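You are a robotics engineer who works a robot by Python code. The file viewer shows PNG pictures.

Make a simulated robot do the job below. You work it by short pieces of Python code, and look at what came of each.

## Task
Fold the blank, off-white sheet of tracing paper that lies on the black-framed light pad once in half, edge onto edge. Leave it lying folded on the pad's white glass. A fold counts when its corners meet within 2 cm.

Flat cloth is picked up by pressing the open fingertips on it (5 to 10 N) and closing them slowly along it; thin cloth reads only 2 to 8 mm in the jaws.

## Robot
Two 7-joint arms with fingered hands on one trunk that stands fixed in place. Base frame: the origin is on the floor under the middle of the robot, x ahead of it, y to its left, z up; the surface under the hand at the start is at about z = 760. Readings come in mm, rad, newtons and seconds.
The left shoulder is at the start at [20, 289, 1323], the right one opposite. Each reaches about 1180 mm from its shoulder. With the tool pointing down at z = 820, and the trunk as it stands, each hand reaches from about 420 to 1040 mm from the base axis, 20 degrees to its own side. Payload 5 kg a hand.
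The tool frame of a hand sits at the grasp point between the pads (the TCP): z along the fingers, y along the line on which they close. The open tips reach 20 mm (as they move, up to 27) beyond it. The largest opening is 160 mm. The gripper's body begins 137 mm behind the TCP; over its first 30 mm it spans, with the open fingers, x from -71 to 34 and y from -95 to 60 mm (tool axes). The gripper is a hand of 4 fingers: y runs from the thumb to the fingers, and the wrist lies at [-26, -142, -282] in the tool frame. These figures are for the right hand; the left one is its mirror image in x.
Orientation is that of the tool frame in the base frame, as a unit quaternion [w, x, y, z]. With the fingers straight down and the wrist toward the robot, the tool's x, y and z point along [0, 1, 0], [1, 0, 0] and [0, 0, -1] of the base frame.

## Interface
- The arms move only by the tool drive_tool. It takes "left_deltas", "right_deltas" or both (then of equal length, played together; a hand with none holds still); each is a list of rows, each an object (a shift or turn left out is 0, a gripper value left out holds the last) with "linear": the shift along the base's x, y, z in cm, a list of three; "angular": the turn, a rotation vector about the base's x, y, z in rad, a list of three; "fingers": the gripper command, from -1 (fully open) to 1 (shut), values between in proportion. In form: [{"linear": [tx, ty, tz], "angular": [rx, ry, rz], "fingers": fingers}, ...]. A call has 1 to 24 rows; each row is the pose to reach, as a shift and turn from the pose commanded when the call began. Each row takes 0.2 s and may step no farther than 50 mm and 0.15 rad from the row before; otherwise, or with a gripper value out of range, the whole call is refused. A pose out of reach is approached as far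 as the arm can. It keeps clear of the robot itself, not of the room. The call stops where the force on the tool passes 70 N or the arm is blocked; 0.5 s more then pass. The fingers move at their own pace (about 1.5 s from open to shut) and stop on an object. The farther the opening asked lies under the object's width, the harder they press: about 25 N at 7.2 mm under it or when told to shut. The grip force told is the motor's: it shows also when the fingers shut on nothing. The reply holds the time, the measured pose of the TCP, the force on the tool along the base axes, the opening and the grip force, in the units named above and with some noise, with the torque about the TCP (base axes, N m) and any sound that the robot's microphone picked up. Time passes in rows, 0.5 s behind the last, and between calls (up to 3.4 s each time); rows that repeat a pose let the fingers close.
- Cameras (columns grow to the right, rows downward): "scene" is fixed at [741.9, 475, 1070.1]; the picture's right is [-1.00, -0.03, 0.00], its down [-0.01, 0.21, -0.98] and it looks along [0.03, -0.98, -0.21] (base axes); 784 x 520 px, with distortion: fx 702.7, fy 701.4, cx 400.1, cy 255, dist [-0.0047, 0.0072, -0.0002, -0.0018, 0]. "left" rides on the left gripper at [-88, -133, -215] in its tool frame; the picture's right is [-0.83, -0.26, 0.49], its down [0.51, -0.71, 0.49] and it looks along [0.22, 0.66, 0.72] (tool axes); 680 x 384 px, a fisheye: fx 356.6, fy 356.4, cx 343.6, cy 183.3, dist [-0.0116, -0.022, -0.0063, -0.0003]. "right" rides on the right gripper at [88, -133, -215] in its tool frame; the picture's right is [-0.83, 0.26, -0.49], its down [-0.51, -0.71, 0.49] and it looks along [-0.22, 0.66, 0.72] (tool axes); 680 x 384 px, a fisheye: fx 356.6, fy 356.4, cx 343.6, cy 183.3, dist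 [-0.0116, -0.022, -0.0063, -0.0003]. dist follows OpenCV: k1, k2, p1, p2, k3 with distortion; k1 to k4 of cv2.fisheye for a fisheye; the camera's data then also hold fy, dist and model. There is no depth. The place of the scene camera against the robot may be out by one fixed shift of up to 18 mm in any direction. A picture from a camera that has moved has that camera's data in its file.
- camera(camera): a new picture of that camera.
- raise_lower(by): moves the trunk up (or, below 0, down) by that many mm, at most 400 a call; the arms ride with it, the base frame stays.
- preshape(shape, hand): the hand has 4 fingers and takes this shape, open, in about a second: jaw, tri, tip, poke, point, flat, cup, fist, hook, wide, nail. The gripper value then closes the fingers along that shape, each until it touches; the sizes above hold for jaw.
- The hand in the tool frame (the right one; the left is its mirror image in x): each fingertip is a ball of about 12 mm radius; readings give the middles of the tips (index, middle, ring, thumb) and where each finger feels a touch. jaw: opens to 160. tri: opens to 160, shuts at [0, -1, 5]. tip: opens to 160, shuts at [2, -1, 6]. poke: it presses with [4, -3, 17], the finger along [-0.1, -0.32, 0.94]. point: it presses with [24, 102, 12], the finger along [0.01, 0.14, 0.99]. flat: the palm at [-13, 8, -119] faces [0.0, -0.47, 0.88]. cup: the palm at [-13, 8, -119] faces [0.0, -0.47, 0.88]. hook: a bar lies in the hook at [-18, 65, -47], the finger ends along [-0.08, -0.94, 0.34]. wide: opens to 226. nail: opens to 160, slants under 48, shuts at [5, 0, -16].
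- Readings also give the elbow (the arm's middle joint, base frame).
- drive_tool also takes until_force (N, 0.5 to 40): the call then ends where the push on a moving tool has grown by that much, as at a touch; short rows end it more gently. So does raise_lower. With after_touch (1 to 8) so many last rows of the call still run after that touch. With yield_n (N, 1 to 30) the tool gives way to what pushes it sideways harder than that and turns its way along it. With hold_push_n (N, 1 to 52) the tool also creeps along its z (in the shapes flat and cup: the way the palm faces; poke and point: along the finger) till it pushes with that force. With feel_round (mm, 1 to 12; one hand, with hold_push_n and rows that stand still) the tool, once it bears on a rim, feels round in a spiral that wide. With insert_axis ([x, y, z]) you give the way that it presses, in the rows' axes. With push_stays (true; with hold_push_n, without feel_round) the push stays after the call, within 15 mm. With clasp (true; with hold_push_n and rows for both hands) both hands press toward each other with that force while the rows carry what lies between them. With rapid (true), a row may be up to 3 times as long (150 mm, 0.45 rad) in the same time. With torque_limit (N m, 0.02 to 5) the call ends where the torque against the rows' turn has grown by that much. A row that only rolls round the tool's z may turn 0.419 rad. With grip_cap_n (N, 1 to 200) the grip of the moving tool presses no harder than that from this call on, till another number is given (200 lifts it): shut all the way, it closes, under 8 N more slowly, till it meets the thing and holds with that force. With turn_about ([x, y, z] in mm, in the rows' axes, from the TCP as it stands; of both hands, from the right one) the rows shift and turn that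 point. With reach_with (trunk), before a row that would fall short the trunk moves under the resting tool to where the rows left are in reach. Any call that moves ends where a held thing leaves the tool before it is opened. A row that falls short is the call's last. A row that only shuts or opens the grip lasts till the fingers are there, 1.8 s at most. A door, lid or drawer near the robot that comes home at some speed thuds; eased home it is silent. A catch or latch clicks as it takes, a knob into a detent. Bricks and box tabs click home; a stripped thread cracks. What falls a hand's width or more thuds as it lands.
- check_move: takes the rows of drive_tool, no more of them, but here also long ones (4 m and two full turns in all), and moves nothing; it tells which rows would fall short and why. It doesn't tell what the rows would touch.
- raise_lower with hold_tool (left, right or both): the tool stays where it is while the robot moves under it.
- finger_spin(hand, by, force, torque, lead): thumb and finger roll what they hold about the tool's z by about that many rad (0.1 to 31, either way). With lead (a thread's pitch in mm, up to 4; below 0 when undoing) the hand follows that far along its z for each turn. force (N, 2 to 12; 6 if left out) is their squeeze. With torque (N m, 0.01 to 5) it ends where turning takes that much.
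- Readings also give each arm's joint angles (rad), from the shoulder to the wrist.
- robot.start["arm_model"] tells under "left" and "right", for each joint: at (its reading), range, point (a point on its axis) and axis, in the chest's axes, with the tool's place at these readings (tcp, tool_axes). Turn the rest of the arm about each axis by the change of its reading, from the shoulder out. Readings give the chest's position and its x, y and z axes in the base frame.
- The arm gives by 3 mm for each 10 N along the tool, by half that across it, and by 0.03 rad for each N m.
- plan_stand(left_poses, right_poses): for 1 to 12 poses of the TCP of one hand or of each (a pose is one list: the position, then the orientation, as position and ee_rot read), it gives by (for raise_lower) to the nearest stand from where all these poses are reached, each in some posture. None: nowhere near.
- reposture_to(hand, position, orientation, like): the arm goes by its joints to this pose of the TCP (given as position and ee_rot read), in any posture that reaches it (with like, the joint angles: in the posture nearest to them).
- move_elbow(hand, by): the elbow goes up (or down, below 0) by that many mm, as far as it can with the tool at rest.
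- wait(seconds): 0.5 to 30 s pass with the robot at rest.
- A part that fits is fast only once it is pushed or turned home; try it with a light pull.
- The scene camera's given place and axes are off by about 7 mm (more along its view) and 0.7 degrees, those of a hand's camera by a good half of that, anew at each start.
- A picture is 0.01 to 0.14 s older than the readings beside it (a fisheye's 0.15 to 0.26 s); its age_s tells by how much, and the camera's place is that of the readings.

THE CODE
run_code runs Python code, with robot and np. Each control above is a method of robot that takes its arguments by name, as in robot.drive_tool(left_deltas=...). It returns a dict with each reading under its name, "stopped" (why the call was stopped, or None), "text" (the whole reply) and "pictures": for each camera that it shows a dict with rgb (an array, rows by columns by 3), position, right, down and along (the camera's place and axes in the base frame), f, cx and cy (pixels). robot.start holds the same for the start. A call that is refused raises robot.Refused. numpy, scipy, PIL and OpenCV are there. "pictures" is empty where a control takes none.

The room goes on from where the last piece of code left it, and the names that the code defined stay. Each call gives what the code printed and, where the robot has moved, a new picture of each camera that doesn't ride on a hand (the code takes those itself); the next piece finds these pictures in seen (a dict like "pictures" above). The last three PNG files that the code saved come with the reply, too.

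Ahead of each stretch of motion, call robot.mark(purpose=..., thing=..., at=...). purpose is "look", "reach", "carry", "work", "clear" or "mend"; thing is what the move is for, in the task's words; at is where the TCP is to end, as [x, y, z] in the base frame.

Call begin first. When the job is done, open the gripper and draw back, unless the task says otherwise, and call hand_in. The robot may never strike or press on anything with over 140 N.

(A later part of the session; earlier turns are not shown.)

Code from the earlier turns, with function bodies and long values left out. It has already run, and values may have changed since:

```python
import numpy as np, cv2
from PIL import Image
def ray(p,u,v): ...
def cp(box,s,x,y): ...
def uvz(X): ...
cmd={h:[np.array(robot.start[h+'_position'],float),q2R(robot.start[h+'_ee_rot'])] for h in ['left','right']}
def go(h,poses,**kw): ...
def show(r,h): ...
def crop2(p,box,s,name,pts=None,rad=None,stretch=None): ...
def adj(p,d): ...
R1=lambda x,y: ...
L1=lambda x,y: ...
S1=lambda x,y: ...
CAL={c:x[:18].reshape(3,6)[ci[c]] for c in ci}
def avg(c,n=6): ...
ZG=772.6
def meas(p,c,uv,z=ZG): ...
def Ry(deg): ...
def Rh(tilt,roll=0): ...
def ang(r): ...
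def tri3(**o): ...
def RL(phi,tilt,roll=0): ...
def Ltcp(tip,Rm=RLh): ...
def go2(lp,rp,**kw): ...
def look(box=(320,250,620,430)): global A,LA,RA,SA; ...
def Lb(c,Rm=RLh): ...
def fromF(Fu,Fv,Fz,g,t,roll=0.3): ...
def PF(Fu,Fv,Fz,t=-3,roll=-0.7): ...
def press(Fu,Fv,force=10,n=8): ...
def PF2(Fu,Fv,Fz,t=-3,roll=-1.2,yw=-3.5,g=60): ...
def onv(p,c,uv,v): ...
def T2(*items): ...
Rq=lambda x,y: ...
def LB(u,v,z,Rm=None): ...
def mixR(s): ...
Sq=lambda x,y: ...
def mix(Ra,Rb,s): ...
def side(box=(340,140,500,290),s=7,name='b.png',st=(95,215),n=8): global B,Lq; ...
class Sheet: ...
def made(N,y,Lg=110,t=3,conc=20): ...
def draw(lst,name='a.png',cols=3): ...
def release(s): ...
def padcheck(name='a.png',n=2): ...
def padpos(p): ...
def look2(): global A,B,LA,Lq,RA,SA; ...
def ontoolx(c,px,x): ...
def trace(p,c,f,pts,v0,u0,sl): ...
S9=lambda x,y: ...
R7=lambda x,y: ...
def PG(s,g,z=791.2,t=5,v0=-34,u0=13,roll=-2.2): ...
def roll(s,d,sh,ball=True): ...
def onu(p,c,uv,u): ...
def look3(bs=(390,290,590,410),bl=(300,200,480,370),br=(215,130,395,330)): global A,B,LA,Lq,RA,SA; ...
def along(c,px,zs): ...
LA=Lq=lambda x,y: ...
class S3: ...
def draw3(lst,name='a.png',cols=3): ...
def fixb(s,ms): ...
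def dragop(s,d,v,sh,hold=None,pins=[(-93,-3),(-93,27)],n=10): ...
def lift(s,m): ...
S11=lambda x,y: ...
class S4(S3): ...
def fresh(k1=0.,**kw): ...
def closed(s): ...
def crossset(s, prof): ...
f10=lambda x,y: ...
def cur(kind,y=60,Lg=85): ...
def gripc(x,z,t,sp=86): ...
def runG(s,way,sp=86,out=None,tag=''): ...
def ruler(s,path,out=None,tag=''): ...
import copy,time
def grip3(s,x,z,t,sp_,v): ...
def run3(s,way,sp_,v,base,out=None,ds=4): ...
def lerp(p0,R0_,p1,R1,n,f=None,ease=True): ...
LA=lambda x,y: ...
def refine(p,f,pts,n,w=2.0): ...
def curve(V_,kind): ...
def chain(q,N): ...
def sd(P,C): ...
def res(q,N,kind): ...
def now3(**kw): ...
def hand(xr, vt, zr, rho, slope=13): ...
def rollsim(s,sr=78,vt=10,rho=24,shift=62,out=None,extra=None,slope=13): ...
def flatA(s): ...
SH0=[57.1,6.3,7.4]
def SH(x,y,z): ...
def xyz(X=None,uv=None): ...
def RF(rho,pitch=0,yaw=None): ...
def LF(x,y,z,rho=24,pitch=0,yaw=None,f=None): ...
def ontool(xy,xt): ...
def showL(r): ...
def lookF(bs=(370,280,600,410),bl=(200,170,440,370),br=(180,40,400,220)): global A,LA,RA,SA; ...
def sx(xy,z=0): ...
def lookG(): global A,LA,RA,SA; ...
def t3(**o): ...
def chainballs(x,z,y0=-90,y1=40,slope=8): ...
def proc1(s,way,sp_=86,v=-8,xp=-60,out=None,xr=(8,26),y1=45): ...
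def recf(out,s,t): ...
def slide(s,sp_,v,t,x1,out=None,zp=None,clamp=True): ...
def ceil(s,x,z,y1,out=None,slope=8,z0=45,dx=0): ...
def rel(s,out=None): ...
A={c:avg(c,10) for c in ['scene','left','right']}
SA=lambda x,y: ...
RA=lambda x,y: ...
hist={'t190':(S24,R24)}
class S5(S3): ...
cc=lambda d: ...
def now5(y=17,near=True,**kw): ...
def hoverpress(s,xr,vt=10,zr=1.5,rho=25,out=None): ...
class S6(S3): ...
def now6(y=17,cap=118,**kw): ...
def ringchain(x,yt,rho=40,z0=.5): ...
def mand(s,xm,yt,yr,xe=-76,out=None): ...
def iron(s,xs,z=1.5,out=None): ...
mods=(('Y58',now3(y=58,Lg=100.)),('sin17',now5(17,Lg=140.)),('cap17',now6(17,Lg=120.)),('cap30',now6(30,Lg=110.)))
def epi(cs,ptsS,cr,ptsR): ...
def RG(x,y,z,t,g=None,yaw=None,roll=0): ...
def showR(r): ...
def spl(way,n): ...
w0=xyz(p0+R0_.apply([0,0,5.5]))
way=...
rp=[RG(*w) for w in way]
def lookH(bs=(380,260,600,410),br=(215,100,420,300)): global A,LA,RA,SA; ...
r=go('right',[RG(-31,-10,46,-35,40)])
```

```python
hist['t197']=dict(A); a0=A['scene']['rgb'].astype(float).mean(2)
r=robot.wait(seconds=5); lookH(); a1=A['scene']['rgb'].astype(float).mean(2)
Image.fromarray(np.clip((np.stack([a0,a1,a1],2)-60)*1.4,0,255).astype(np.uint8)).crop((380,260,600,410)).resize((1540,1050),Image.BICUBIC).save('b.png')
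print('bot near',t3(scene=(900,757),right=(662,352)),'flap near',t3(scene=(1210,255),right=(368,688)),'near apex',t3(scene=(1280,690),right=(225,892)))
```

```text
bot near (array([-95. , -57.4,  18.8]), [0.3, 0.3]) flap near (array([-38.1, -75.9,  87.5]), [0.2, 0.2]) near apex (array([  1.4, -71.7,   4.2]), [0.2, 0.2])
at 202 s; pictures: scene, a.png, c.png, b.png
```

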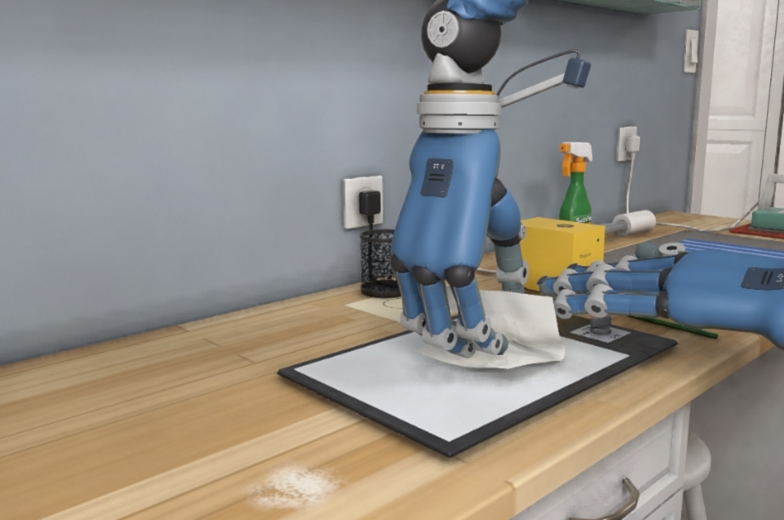

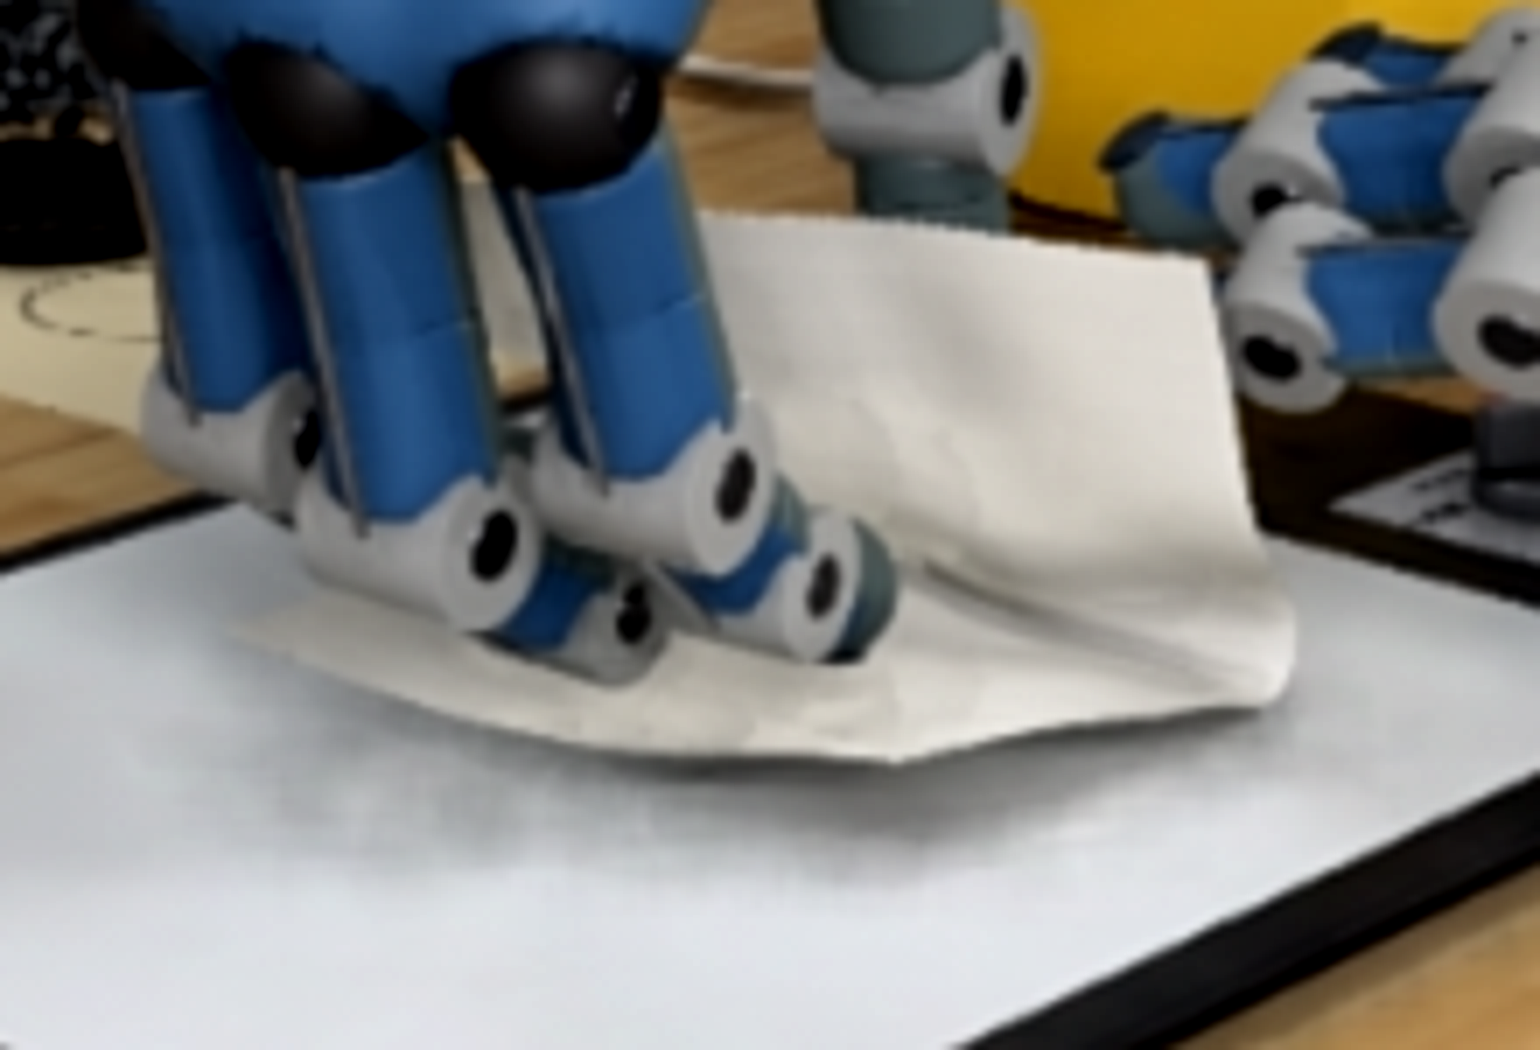

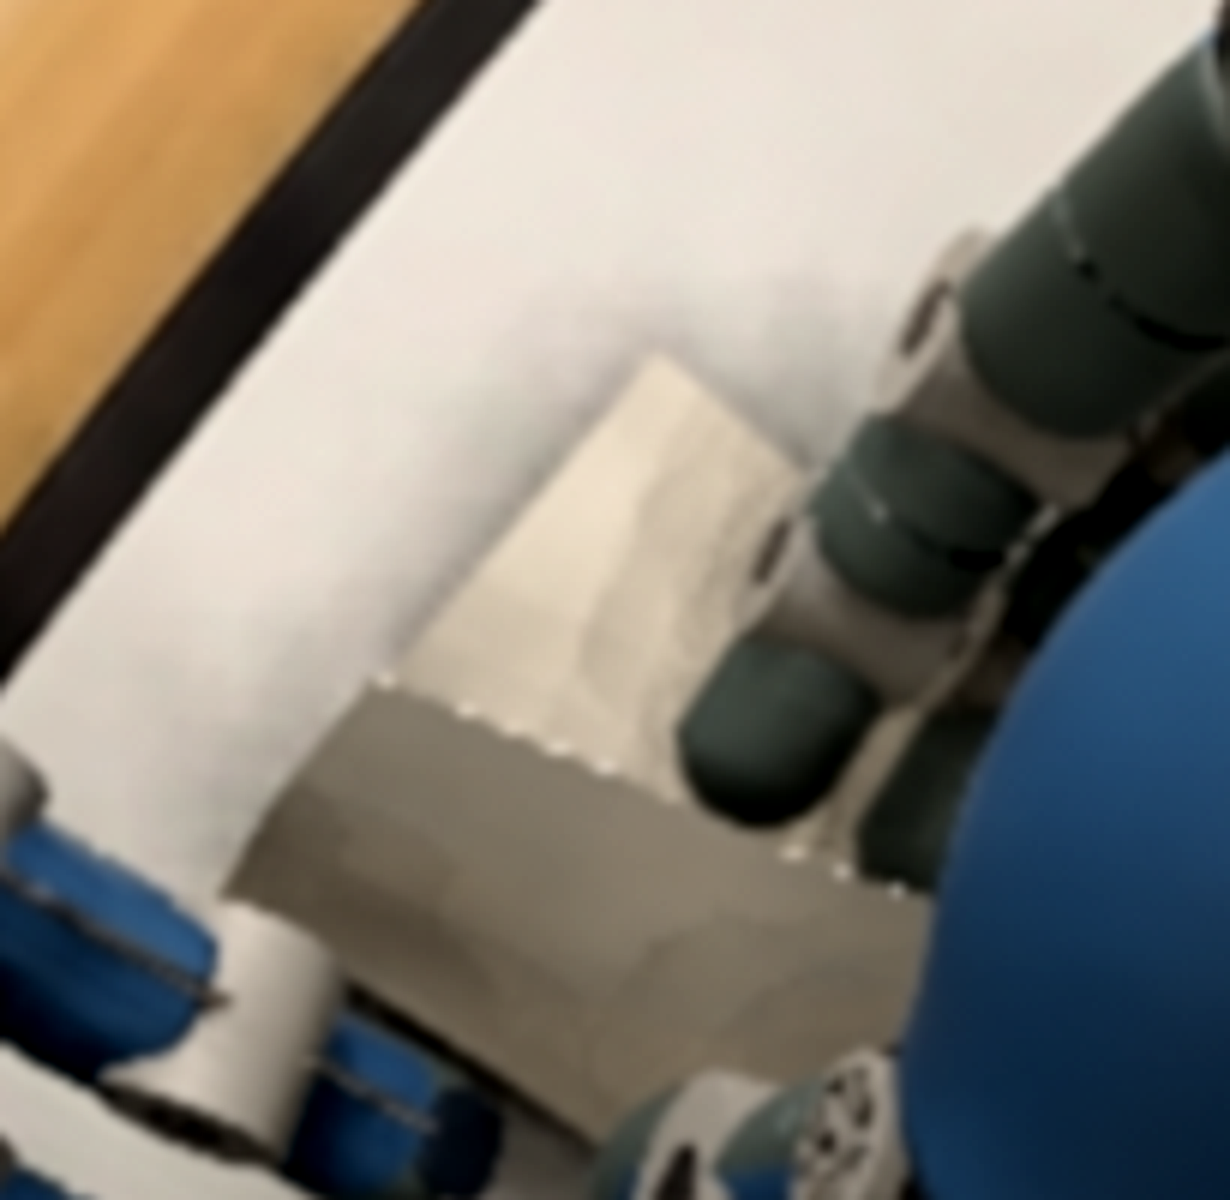

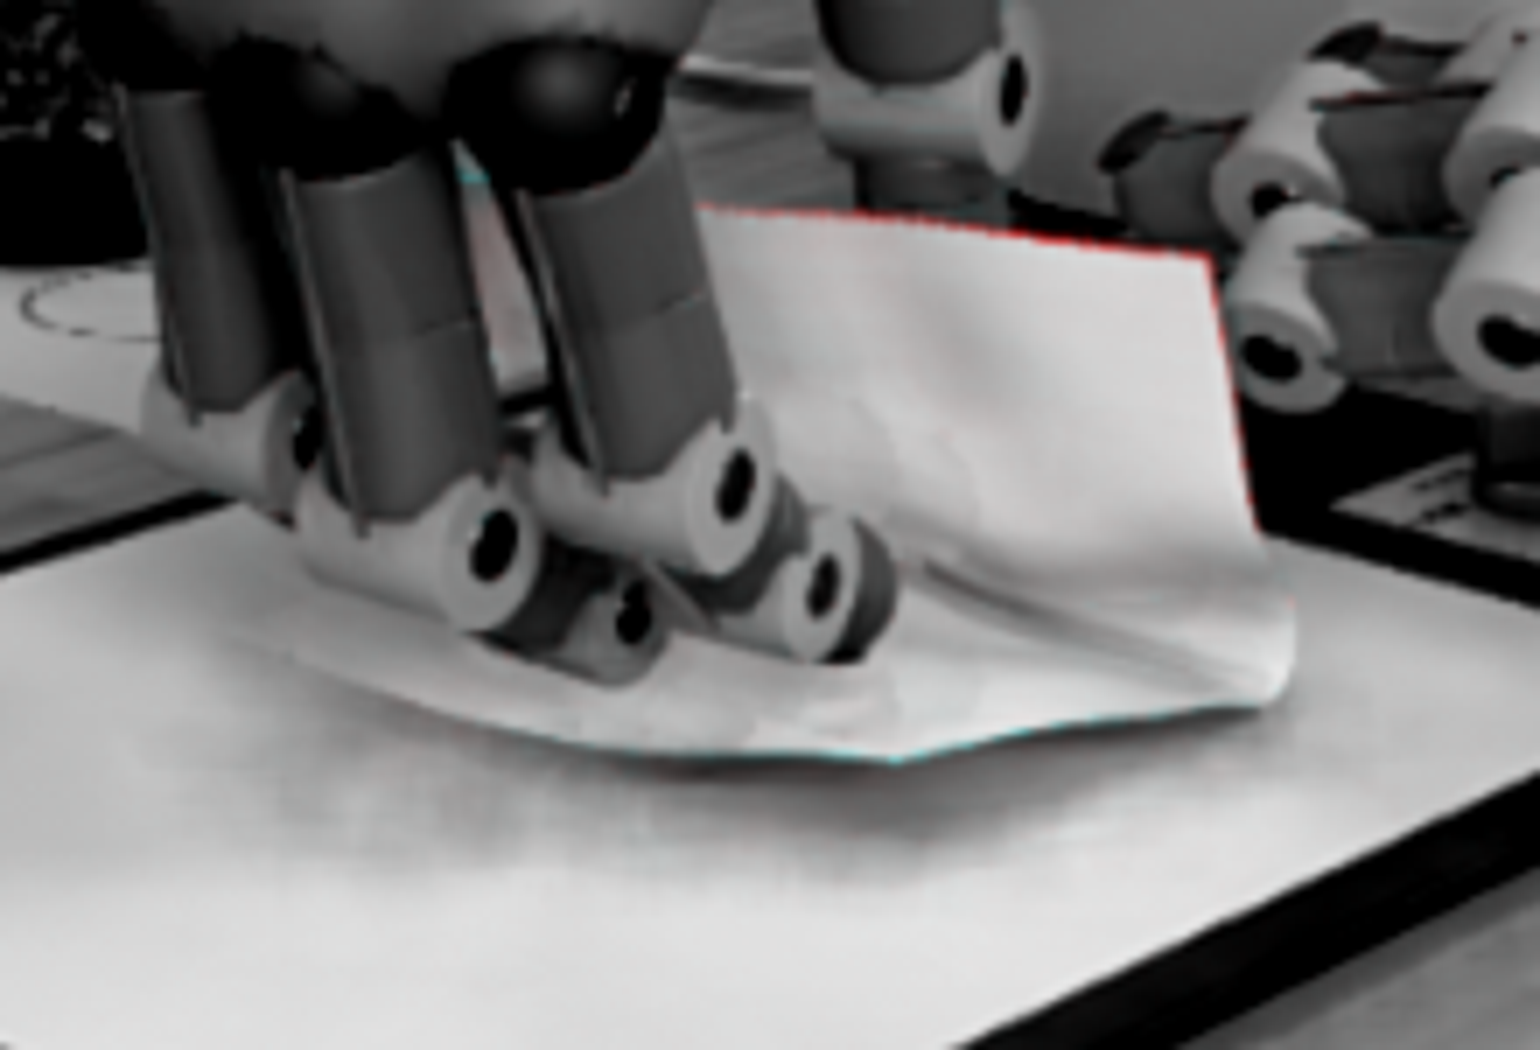

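```python
def matnear(s,P,top):
    ms=[(m,y) for m in np.arange(2,99,2.)*(1 if top else -1) for y in (P[1],)]
    d=[np.linalg.norm(s.at(m)-P) for m in ms]; return ms[int(np.argmin(d))]
def mplus(s,xm,yt,yr,xe,xc,zc,y1=40,out=None):
    base=[s.pin((xm,yt),(xm,yt,0.)),s.pin((-70,0),(None,0,None))]
    for k in np.linspace(0,1,8): mb=[(x,y,z-8*(1-k)) for x,y,z in ringchain(xm-32*(1-k),yt)]; s.pins=base; s.balls=[b for b in mb if b[2]>12]; s.step(25)
    tt=np.linspace(0,1,18)
    for x,z in zip(np.interp(tt,[0,.4,.75,1],[-5,-42,xe,xe]),np.interp(tt,[0,.4,.75,1],[85,55,26,1.5])):
        rb=[(x,yr+d,z+12+e) for d,e in ((-29,0),(0,0),(29,3))]; s.balls=mb+rb; s.step(30)
    recf(out,s,'held'); lock=[]
    for b in rb[:2]:
        for top in (True,False):
            m=matnear(s,np.array([b[0],b[1],0.]),top); lock.append(s.pin(m,tuple(s.at(m)[:2])+(1.3 if top else 0.,)))
            if top: sh=m[0]+b[0]
    s.pins=lock; s.balls=rb; s.step(50); s.step(50); recf(out,s,'tunnel shift %.0f'%sh)
    for zz in np.linspace(45,zc,12): s.balls=rb+chainballs(xc-8*(zz-zc)/40,zz,y1=y1); s.step(25)
    recf(out,s,'squashed')
    for zz in np.linspace(zc,45,5): s.balls=rb+chainballs(xc,zz,y1=y1); s.step(25)
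    c=rel(s,out); return round(sh),c
t0=time.time(); out=[]
for xm,xe in ((-17,-70),(-17,-55)):
    for nm,s00 in mods:
        for xc,zc in ((-24,4),(-12,10)):
            s=copy.deepcopy(s00); print(xm,xe,nm,(xc,zc),mplus(s,xm,15,15,xe,xc,zc,out=out if (xe==-55 and xc==-24 and nm in('Y58','cap17')) else None),[s.rests(k)[4] for k in range(-2,5)])
print(time.time()-t0); draw3(out,'a.png',4)
```

```text
-17 -70 Y58 (-24, 4) (14, [[-2.0, -22.0, 60.0], [-2.0, -22.0, 64.0]]) [0, 10, 118, 16, 0, -30, 0]
-17 -70 Y58 (-12, 10) (14, [[-2.0, -38.0, 76.0], [-2.0, -39.0, 81.0]]) [0, 10, 118, 0, 0, -30, 0]
-17 -70 sin17 (-24, 4) (20, [[-0.0, 36.0, 55.0], [8.0, 9.0, 1.0]]) [0, 10, 117, 66, 38, -30, 0]
-17 -70 sin17 (-12, 10) (20, [[-6.0, 35.0, 59.0], [5.0, 9.0, 11.0]]) [0, 10, 117, 27, 56, -34, 0]
-17 -70 cap17 (-24, 4) (22, [[-15.0, 41.0, 58.0], [6.0, 11.0, 1.0]]) [0, 8, 118, 69, 43, -26, -5]
-17 -70 cap17 (-12, 10) (22, [[-23.0, 41.0, 70.0], [1.0, 13.0, 22.0]]) [0, 8, 118, 15, 69, -31, -6]
-17 -70 cap30 (-24, 4) (16, [[-10.0, 3.0, 20.0], [4.0, 5.0, 17.0]]) [0, 8, 118, 58, 7, -25, 0]
-17 -70 cap30 (-12, 10) (16, [[-6.0, 11.0, 42.0], [7.0, 10.0, 46.0]]) [0, 8, 118, 11, 68, -25, 0]
-17 -55 Y58 (-24, 4) (15, [[8.0, -21.0, 61.0], [8.0, -22.0, 65.0]]) [0, 10, 118, 15, 0, -30, 0]
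-17 -55 Y58 (-12, 10) (15, [[13.0, -35.0, 75.0], [13.0, -36.0, 81.0]]) [0, 10, 118, 0, 0, -30, 0]
-17 -55 sin17 (-24, 4) (19, [[-31.0, 14.0, 58.0], [-4.0, 11.0, 2.0]]) [0, 10, 117, 66, 37, -32, 2]
-17 -55 sin17 (-12, 10) (19, [[-32.0, 20.0, 67.0], [-4.0, 10.0, 18.0]]) [0, 10, 117, 30, 57, -41, 2]
-17 -55 cap17 (-24, 4) (27, [[-28.0, 14.0, 34.0], [-2.0, 21.0, 10.0]]) [0, 8, 99, 78, 51, -25, -27]
-17 -55 cap17 (-12, 10) (27, [[5.0, 32.0, 13.0], [20.0, -1.0, 7.0]]) [0, 8, 118, 10, 118, -43, -27]
-17 -55 cap30 (-24, 4) (21, [[-11.0, 11.0, 16.0], [7.0, 8.0, 1.0]]) [0, 8, 118, 62, 44, -25, -7]
-17 -55 cap30 (-12, 10) (21, [[-6.0, 13.0, 36.0], [8.0, 5.0, 28.0]]) [0, 8, 118, 11, 74, -25, -8]
74.01673722267151
at 202 s; pictures: none, as the robot has not moved
```

```python
way=spl([[-31,-10,46,-35,40],[-52,-10,76,-32,56],[-72,-8,112,-28,90]],5)
rp=[RG(*w) for w in way]
robot.mark(purpose="mend",thing="flap of the tracing paper, to grip it anew with two fingertips",at=[float(x) for x in rp[-1][0]])
r=go('right',rp); r=robot.preshape(shape='tip',hand='right'); show(r,'right'); showR(r)
lookH(bs=(370,200,600,410),br=(150,130,420,350))
```

```text
t 203.6 stopped None uvz [ -2.8 -15.3 888. ] F [-0.7, -0.2, -0.3] T [0.03, -0.02, -0.03] gap 88.4 grip 0.1
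 tips tool [[10.8, 57.1, 6.6], [-19.8, 57.0, 6.2], [-48.3, 57.8, -0.7], [-0.4, -58.8, 3.6]]
 tips uvz [[-48.4, -31.4, 855.1], [-52.1, -1.0, 855.6], [-59.3, 26.9, 861.4], [50.3, -8.8, 912.7]]
t 204.5 stopped None uvz [ -3.  -15.6 888.1] F [0.2, -0.4, -0.4] T [-0.01, -0.04, 0.03] gap 143.9 grip 0.1
 tips tool [[0.9, 90.1, 5.4], [-15.5, -4.9, -67.3], [-45.1, -12.1, -80.8], [0.0, -92.1, 2.6]]
 tips uvz [[-79.3, -25.0, 840.9], [-31.9, -3.5, 949.8], [-35.3, 25.8, 965.3], [79.0, -6.3, 929.2]]
 R pinch [-71.7  -8.  110.6] tips [[-151.2, -8.8, 68.3], [-101.6, 7.2, 177.2], [-101.7, 36.6, 192.7], [8.2, -8.2, 156.6]] F uvz 0.1 0.4 -0.4
at 217 s; pictures: scene, a.png, c.png
```

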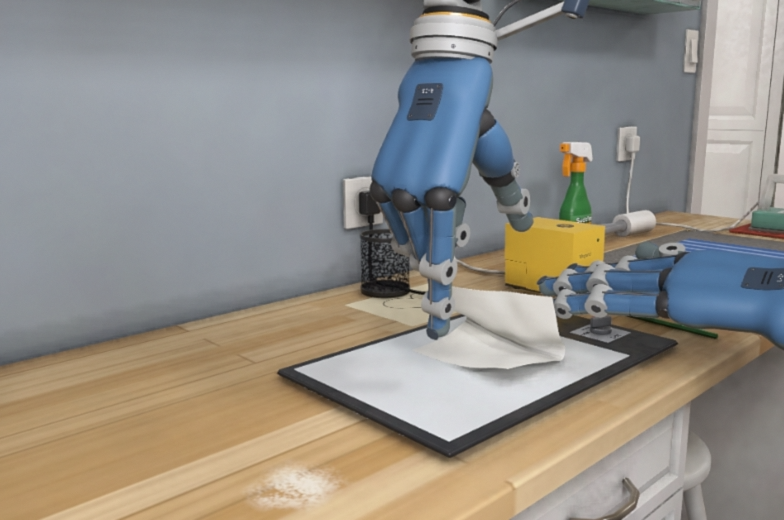

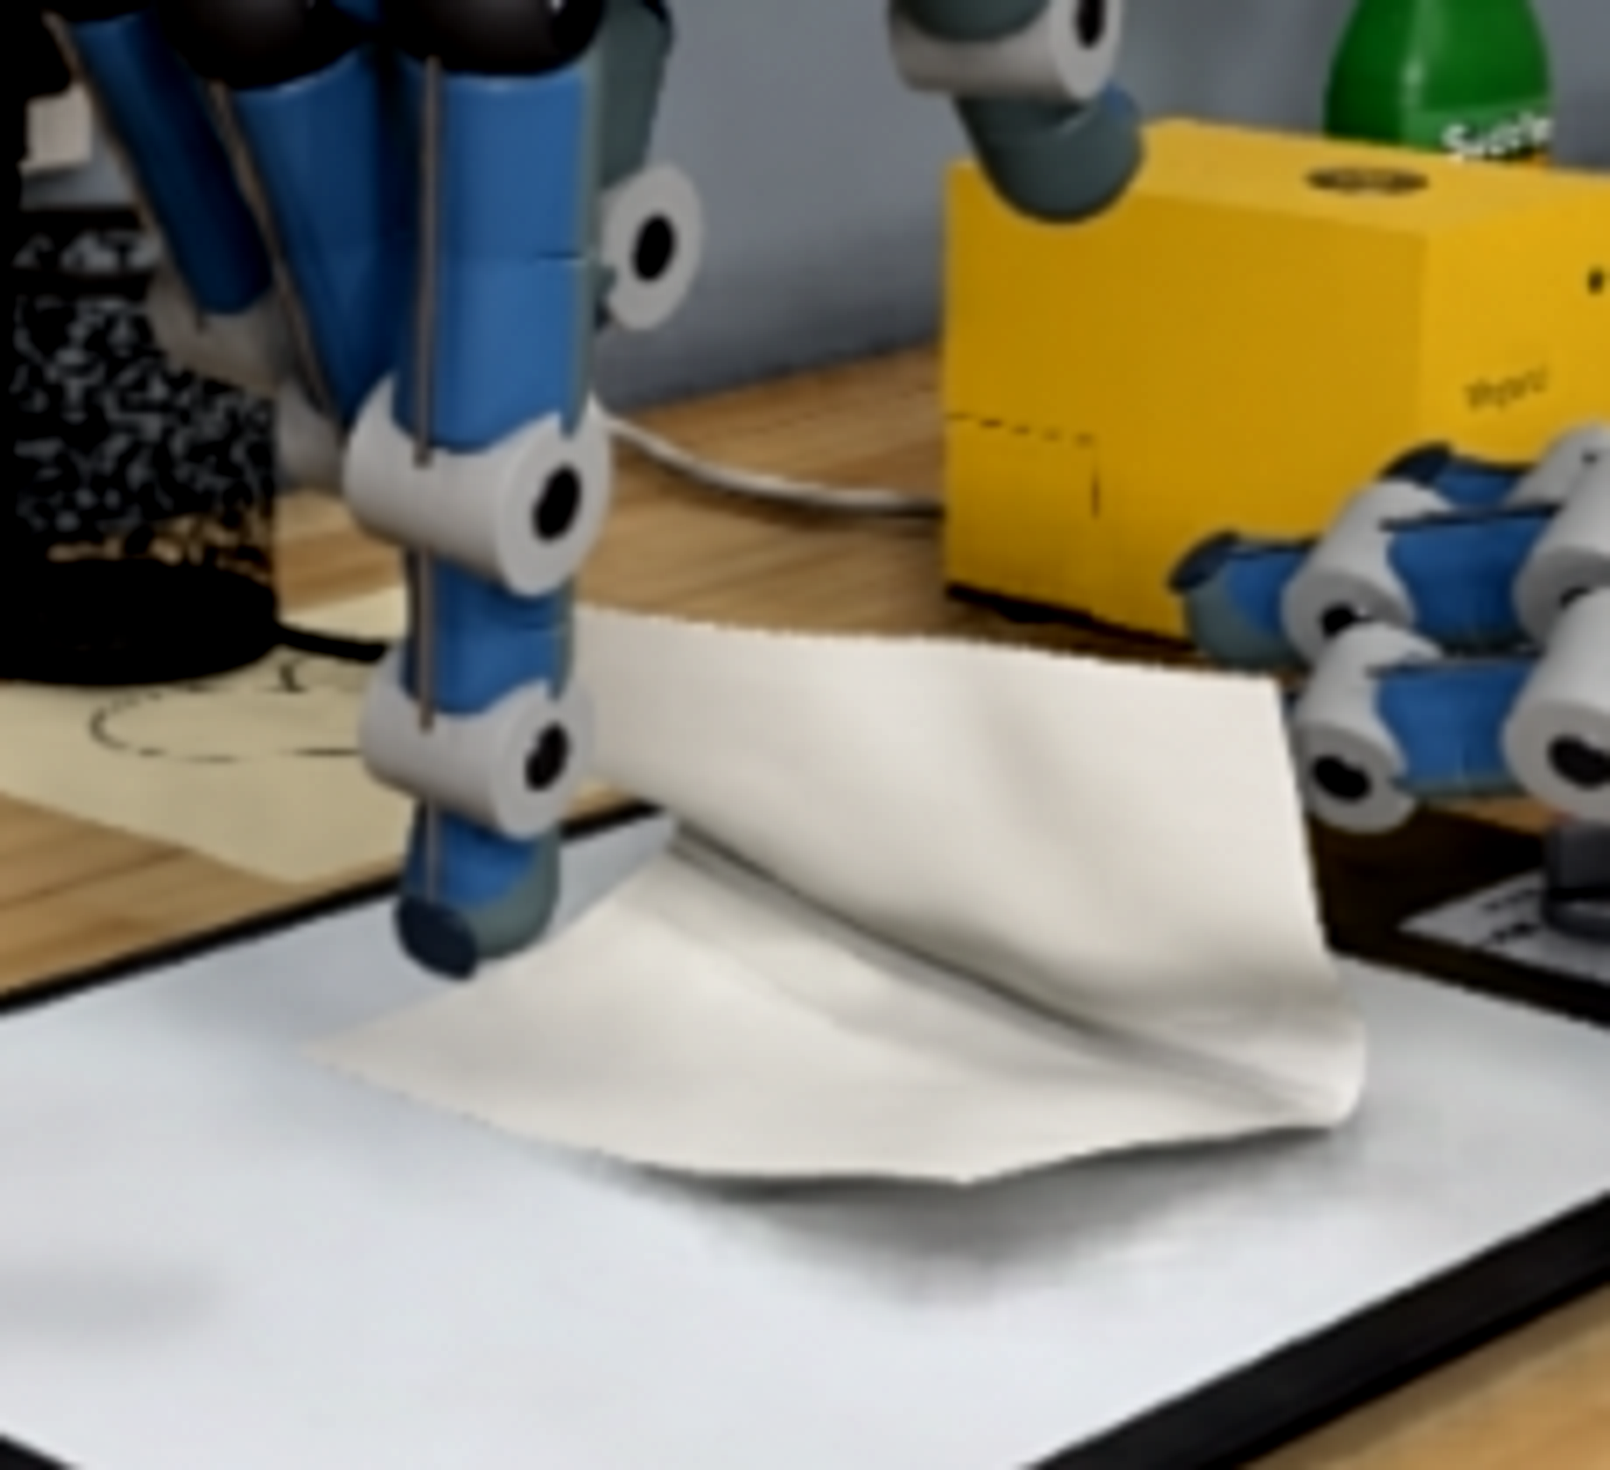

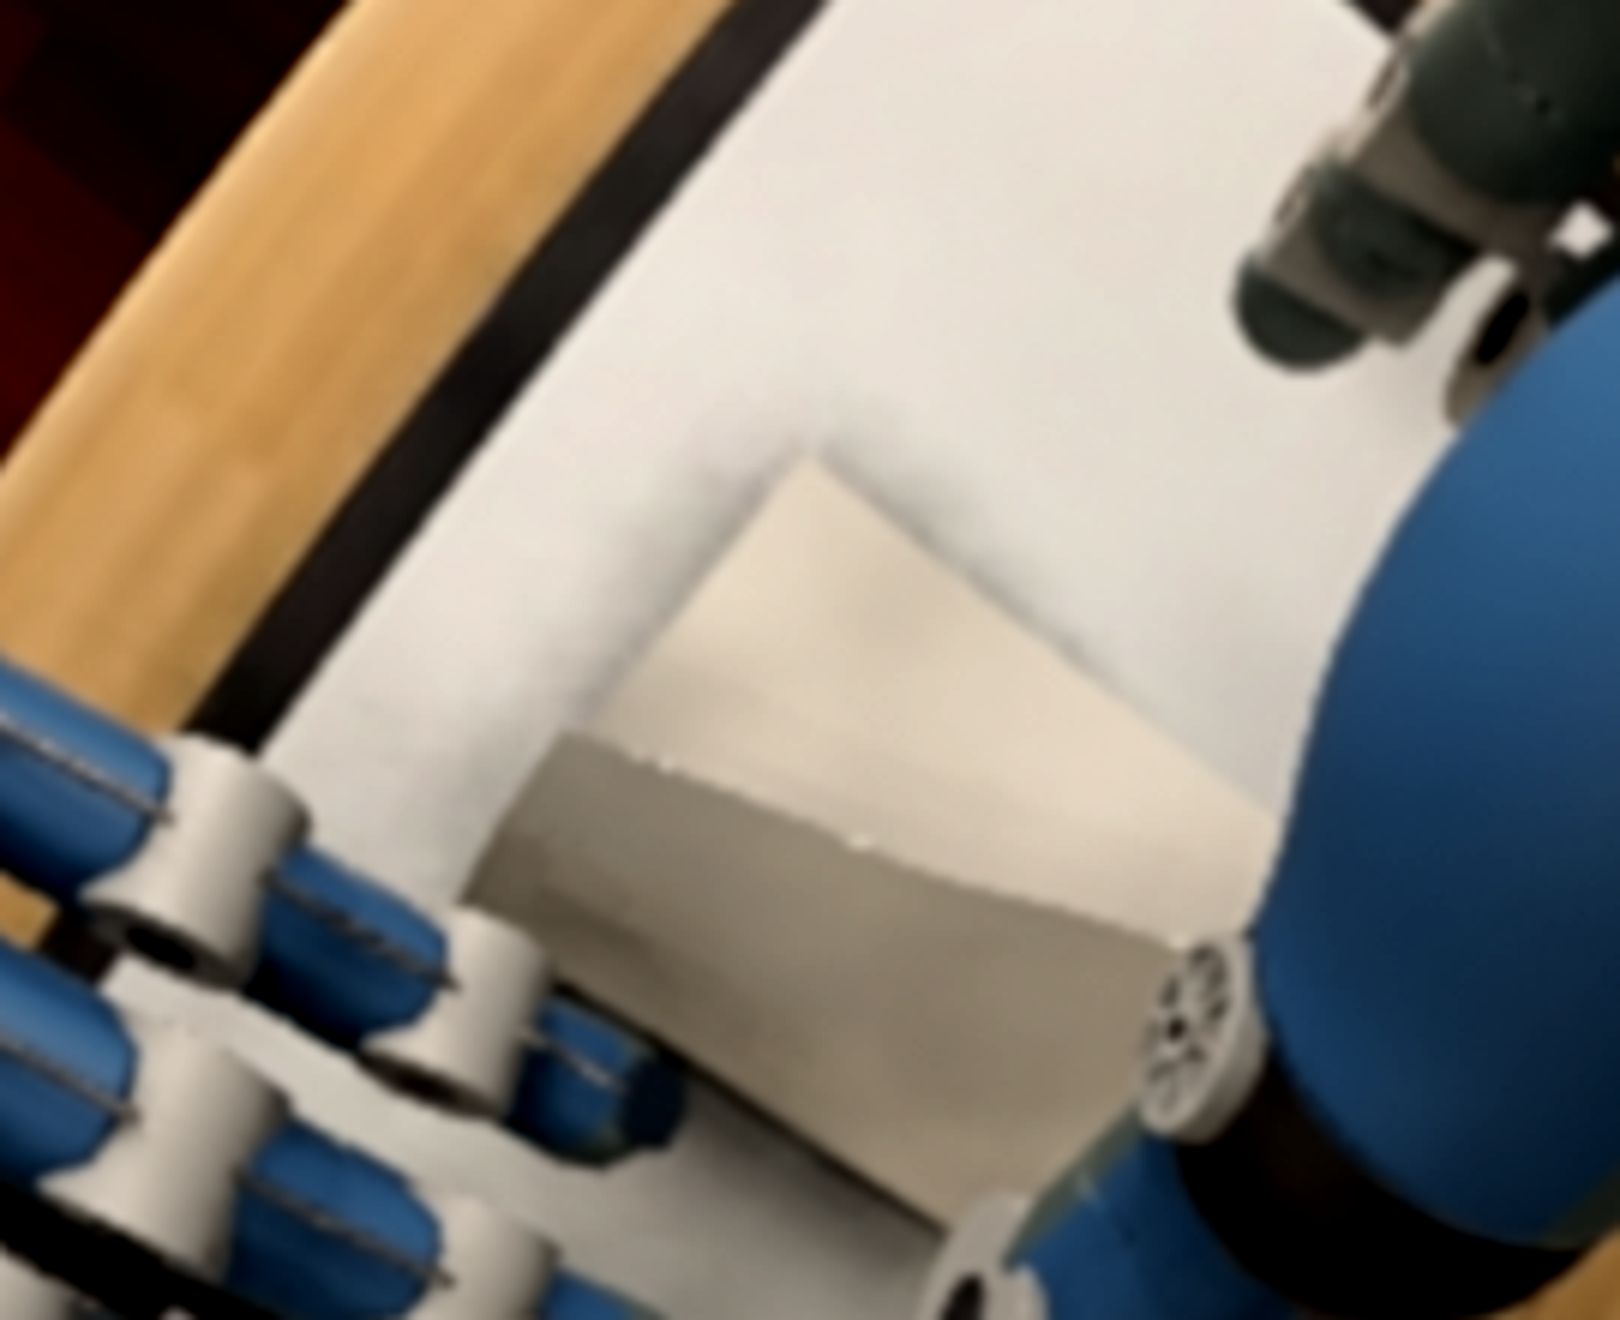

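```python
hist['t217']=dict(A)
print('bot near',t3(scene=(968,1183),right=(810,450)),'flap near',t3(scene=(1277,682),right=(567,730)),'near apex',t3(scene=(1350,1115),right=(462,895)),'bot far',sx((300,1052),1))
print('flap edge'); epi('scene',[(580,612),(750,628),(850,634),(950,637),(1100,658),(1277,682)],'right',[(700,778),(860,842),(1000,890),(1170,940)])
print('bottom edge'); epi('scene',[(300,1052),(450,1112),(600,1155),(720,1175),(850,1175),(968,1183)],'right',[(900,525),(1000,605),(1120,700),(1270,815)])
print('fold'); epi('scene',[(672,845),(800,905),(950,985),(1100,1045),(1250,1095),(1350,1115)],'right',[(580,1000),(700,1075),(820,1150),(930,1225)])
for y in (65,72,80): print('far apex',y,xyz(uv=onv(A['scene'],'scene',SA(672,845),y)))
```

```text
bot near (array([-97.4, -58. ,  18.8]), [0.7, 0.7]) flap near (array([-40.6, -76. ,  87. ]), [0.7, 0.7]) near apex (array([ -2.1, -73. ,   4.7]), [0.6, 0.6]) bot far [-77.3  84.7   1. ]
flap edge
(700, 778) [[-43.8, -56.6, 86.9]]
(860, 842) [[-46.3, -33.4, 87.0]]
(1000, 890) [[-49.1, -12.3, 85.4]]
(1170, 940) [[-53.5, 14.2, 83.3]]
bottom edge
(900, 525) [[-94.7, -37.2, 14.0]]
(1000, 605) [[-91.8, -13.7, 7.1]]
(1120, 700) [[-87.7, 15.1, 2.4]]
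(1270, 815) [[-82.0, 51.9, 0.1]]
fold
(580, 1000) [[4.9, -45.7, 1.4]]
(700, 1075) [[7.1, -21.1, 2.8]]
(820, 1150) [[9.6, 3.7, 4.9]]
(930, 1225) [[13.2, 27.1, 8.6]]
far apex 65 [ 4.3 64.  21.8]
far apex 72 [13.2 70.1 18.4]
far apex 80 [23.4 77.  14.5]
at 217 s; pictures: none, as the robot has not moved
```

```python
pR,RR=cmd['right']
def ontoolR(xy,xt):
    o,d=ray(adj(A['scene'],CAL['scene']),*SA(*xy)); o=RR.inv().apply(o-pR); d=RR.inv().apply(d); return (o+d*(xt-o[0])/d[0]).round(0)
print('mid DIP',ontoolR((652,245),-2),'idx DIP',ontoolR((545,757),15),'idx PIP',ontoolR((555,502),17),'idx tip',ontoolR((478,897),1),'thumb tip',ontoolR((1062,148),0),'thumb IP',ontoolR((1090,15),14))
c0=SH(8.5,.5,0); q=uvz(c0); SH0[:]=[q[0],q[1],-1.4]; print(SH0, xyz(meas(A['scene'],'scene',SA(300,1052),ZG+1)),xyz(uv=tri3(scene=(968,1183),right=(810,450))[0]))
epi('scene',[(580,612),(750,628),(850,634),(950,637),(1100,658),(1277,682)],'right',[(860,842),(1000,890),(1080,915),(1170,940)])
pL,RLn=cmd['left']; print('left tips',xyz(pL+RLn.apply([[-20,148.3,-33.3],[18.7,168.3,-30.8],[57,156,-37.7],[-65.9,90.6,-75.4]])))
```

```text
mid DIP [ -2.  10. -50.] idx DIP [ 15.  84. -17.] idx PIP [ 17.  67. -51.] idx tip [ 1. 93.  6.] thumb tip [  0. -93.   5.] thumb IP [ 14. -90. -25.]
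[np.float64(78.3), np.float64(2.4), -1.4] [-96.6  71.6   1. ] [-96.9 -72.6  18.8]
(860, 842) [[-49.6, -41.1, 87.0]]
(1000, 890) [[-55.3, -20.7, 85.4]]
(1080, 915) [[-58.9, -8.6, 84.2]]
(1170, 940) [[-63.3, 5.0, 83.3]]
left tips [[ 80.5 -35.3  83.8]
 [ 40.  -22.9  73.3]
 [  7.8 -42.7  57.9]
 [128.1 -98.5 114.6]]
at 217 s; pictures: none, as the robot has not moved
```

```python
p0,R0_=cmd['right']; w0=xyz(p0+R0_.apply([0,0,5.5])); print(w0)
way=np.array([[-79,-13,110,-30,110,5],[-77,-9,107,-32,80,3],[-74,-5,102,-34,55,1],[-69,-2,94,-36,40,-1.4],[-62,-2,85,-37,34,-1.4],[-54,-2,74,-37,30,-1.4],[-46,-2,64,-37,28,-1.4],[-40,-2,56,-37,26,-1.4],[-36,-2,51,-37,24,-1.4],[-35,-2,49.5,-37,20,-1.4]])
rp=[RG(*w) for w in way]
robot.mark(purpose="reach",thing="flap of the tracing paper",at=[float(x) for x in rp[-1][0]])
r=go('right',rp); showR(r); lookH()
```

```text
[-78.5 -19.5 112. ]
t 219.5 stopped None uvz [ 40.6   2.3 826.1] F [1.1, 0.2, -0.3] T [0.02, -0.01, 0.02] gap 24.5 grip 2.1
 tips tool [[2.8, 21.6, 7.0], [-16.7, -5.3, -74.0], [-44.7, -10.6, -86.5], [-0.4, -26.2, 3.8]]
 tips uvz [[27.5, -0.2, 807.5], [0.6, 19.5, 888.4], [-2.2, 47.6, 901.7], [63.8, 2.2, 838.9]]
 R pinch [-34.4  -1.   49.1] tips [[-50.7, -3.8, 34.9], [-78.1, 15.2, 115.8], [-81.6, 43.2, 129.1], [-14.5, -0.6, 66.3]] F uvz -0.9 0.6 -0.3
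at 221 s; pictures: scene, a.png, c.png
```

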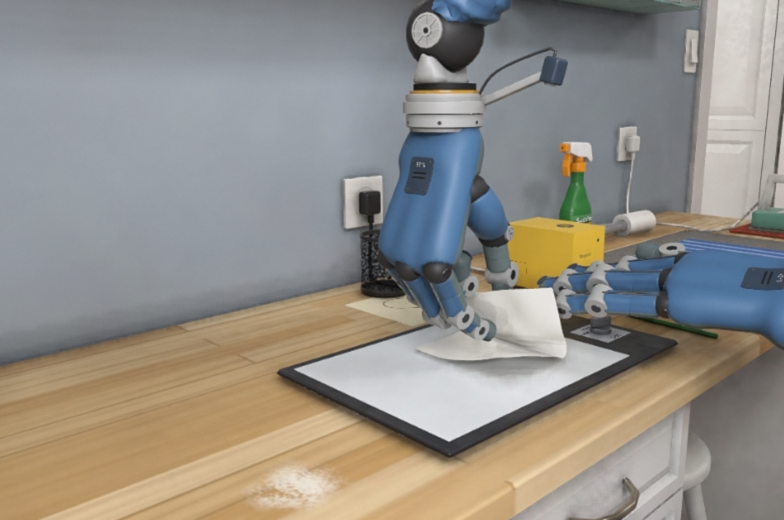

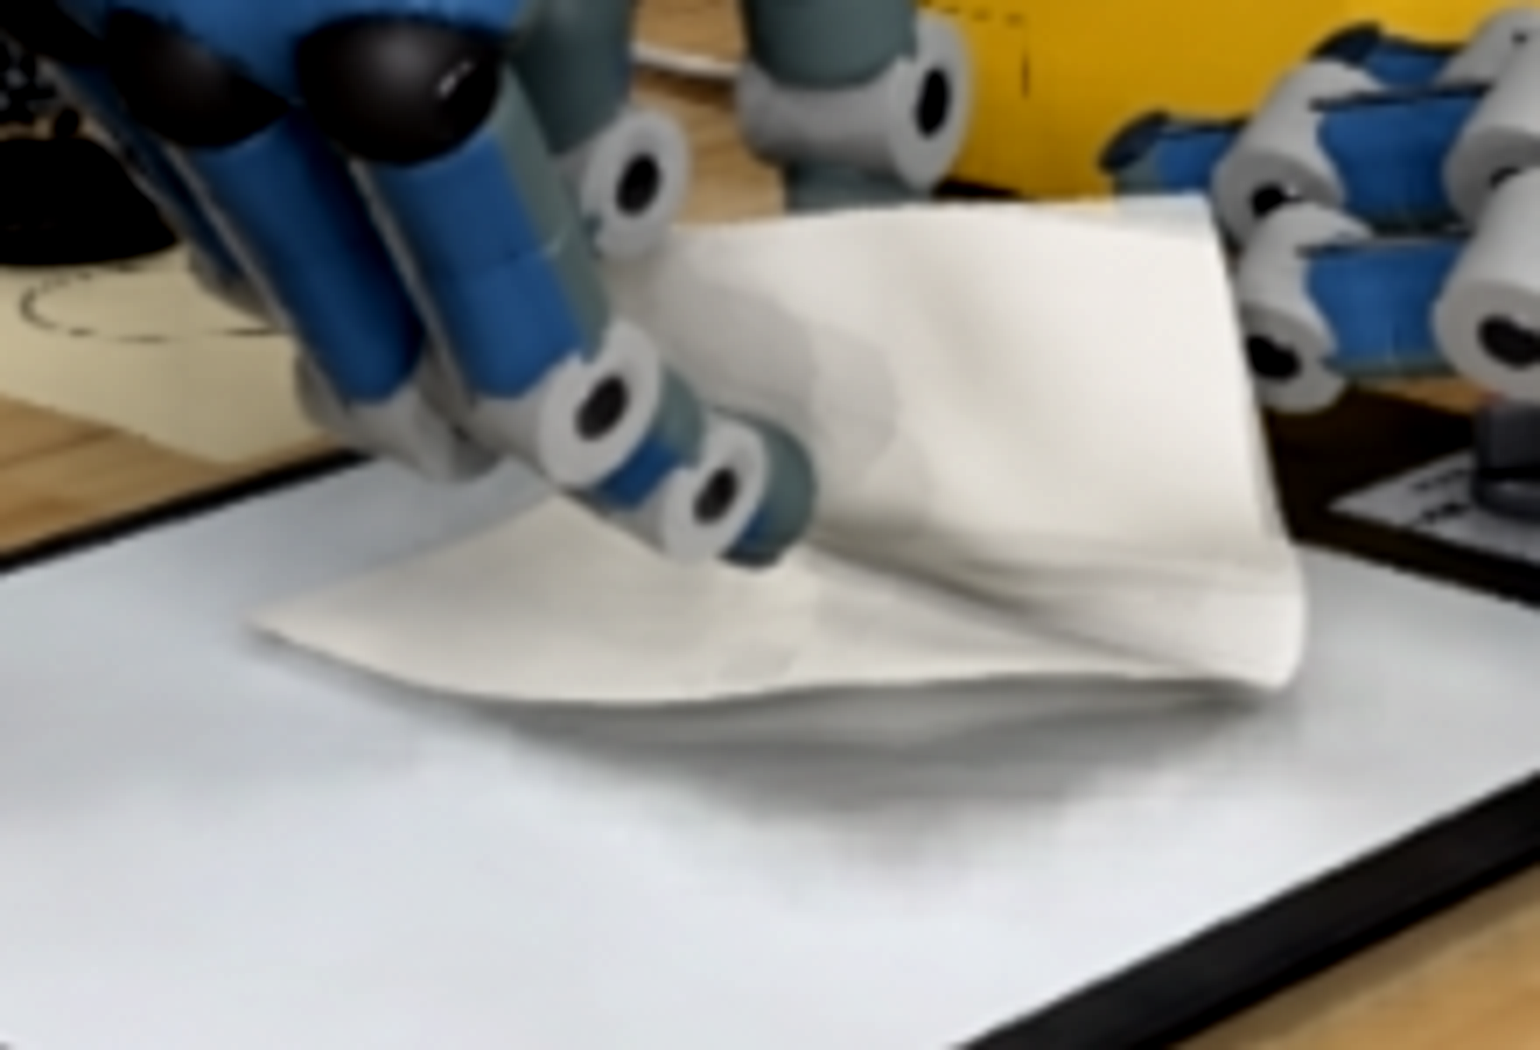

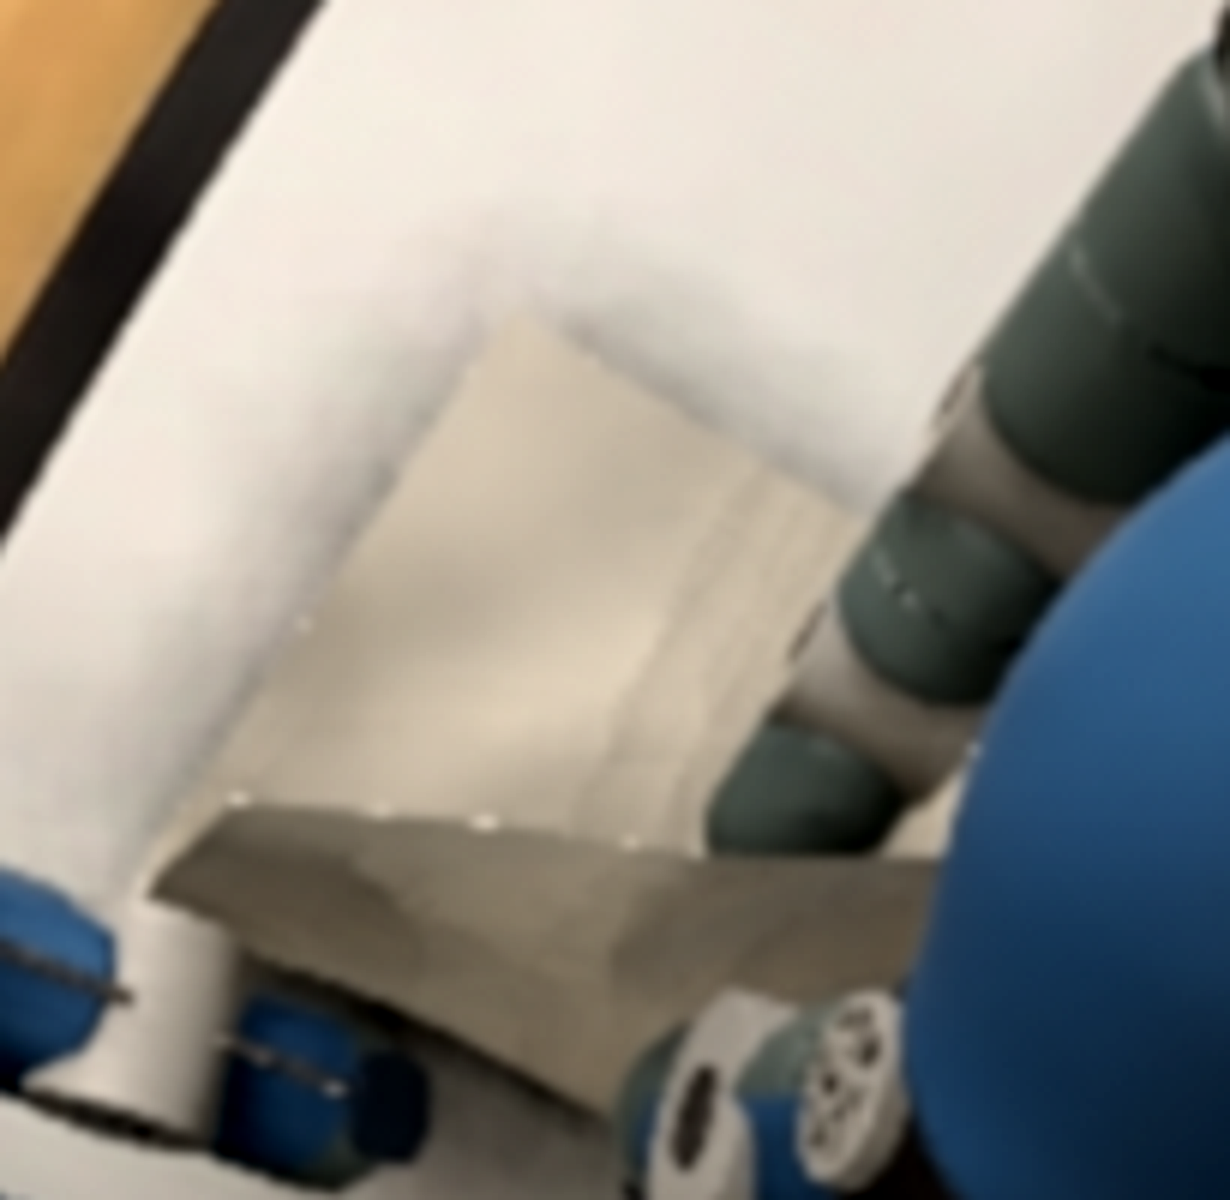

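```python
import inspect
print(cmd)
lookH()
```

```text
{'left': [array([ 445.75672076, -310.58349394,  762.04347773]), Rotation.from_matrix(array([[ 0.5412937 ,  0.83171863,  0.12347163],
                            [ 0.7270574 , -0.38921383, -0.56559714],
                            [-0.42236081,  0.39592514, -0.81538618]]))], 'right': [array([ 663.19436765, -306.19586078,  826.49249531]), Rotation.from_matrix(array([[-0.68961954,  0.57834936, -0.43581751],
                            [ 0.72417186,  0.55075466, -0.4150234 ],
                            [ 0.        , -0.60181502, -0.79863551]]))]}
at 221 s; pictures: a.png, c.png
```

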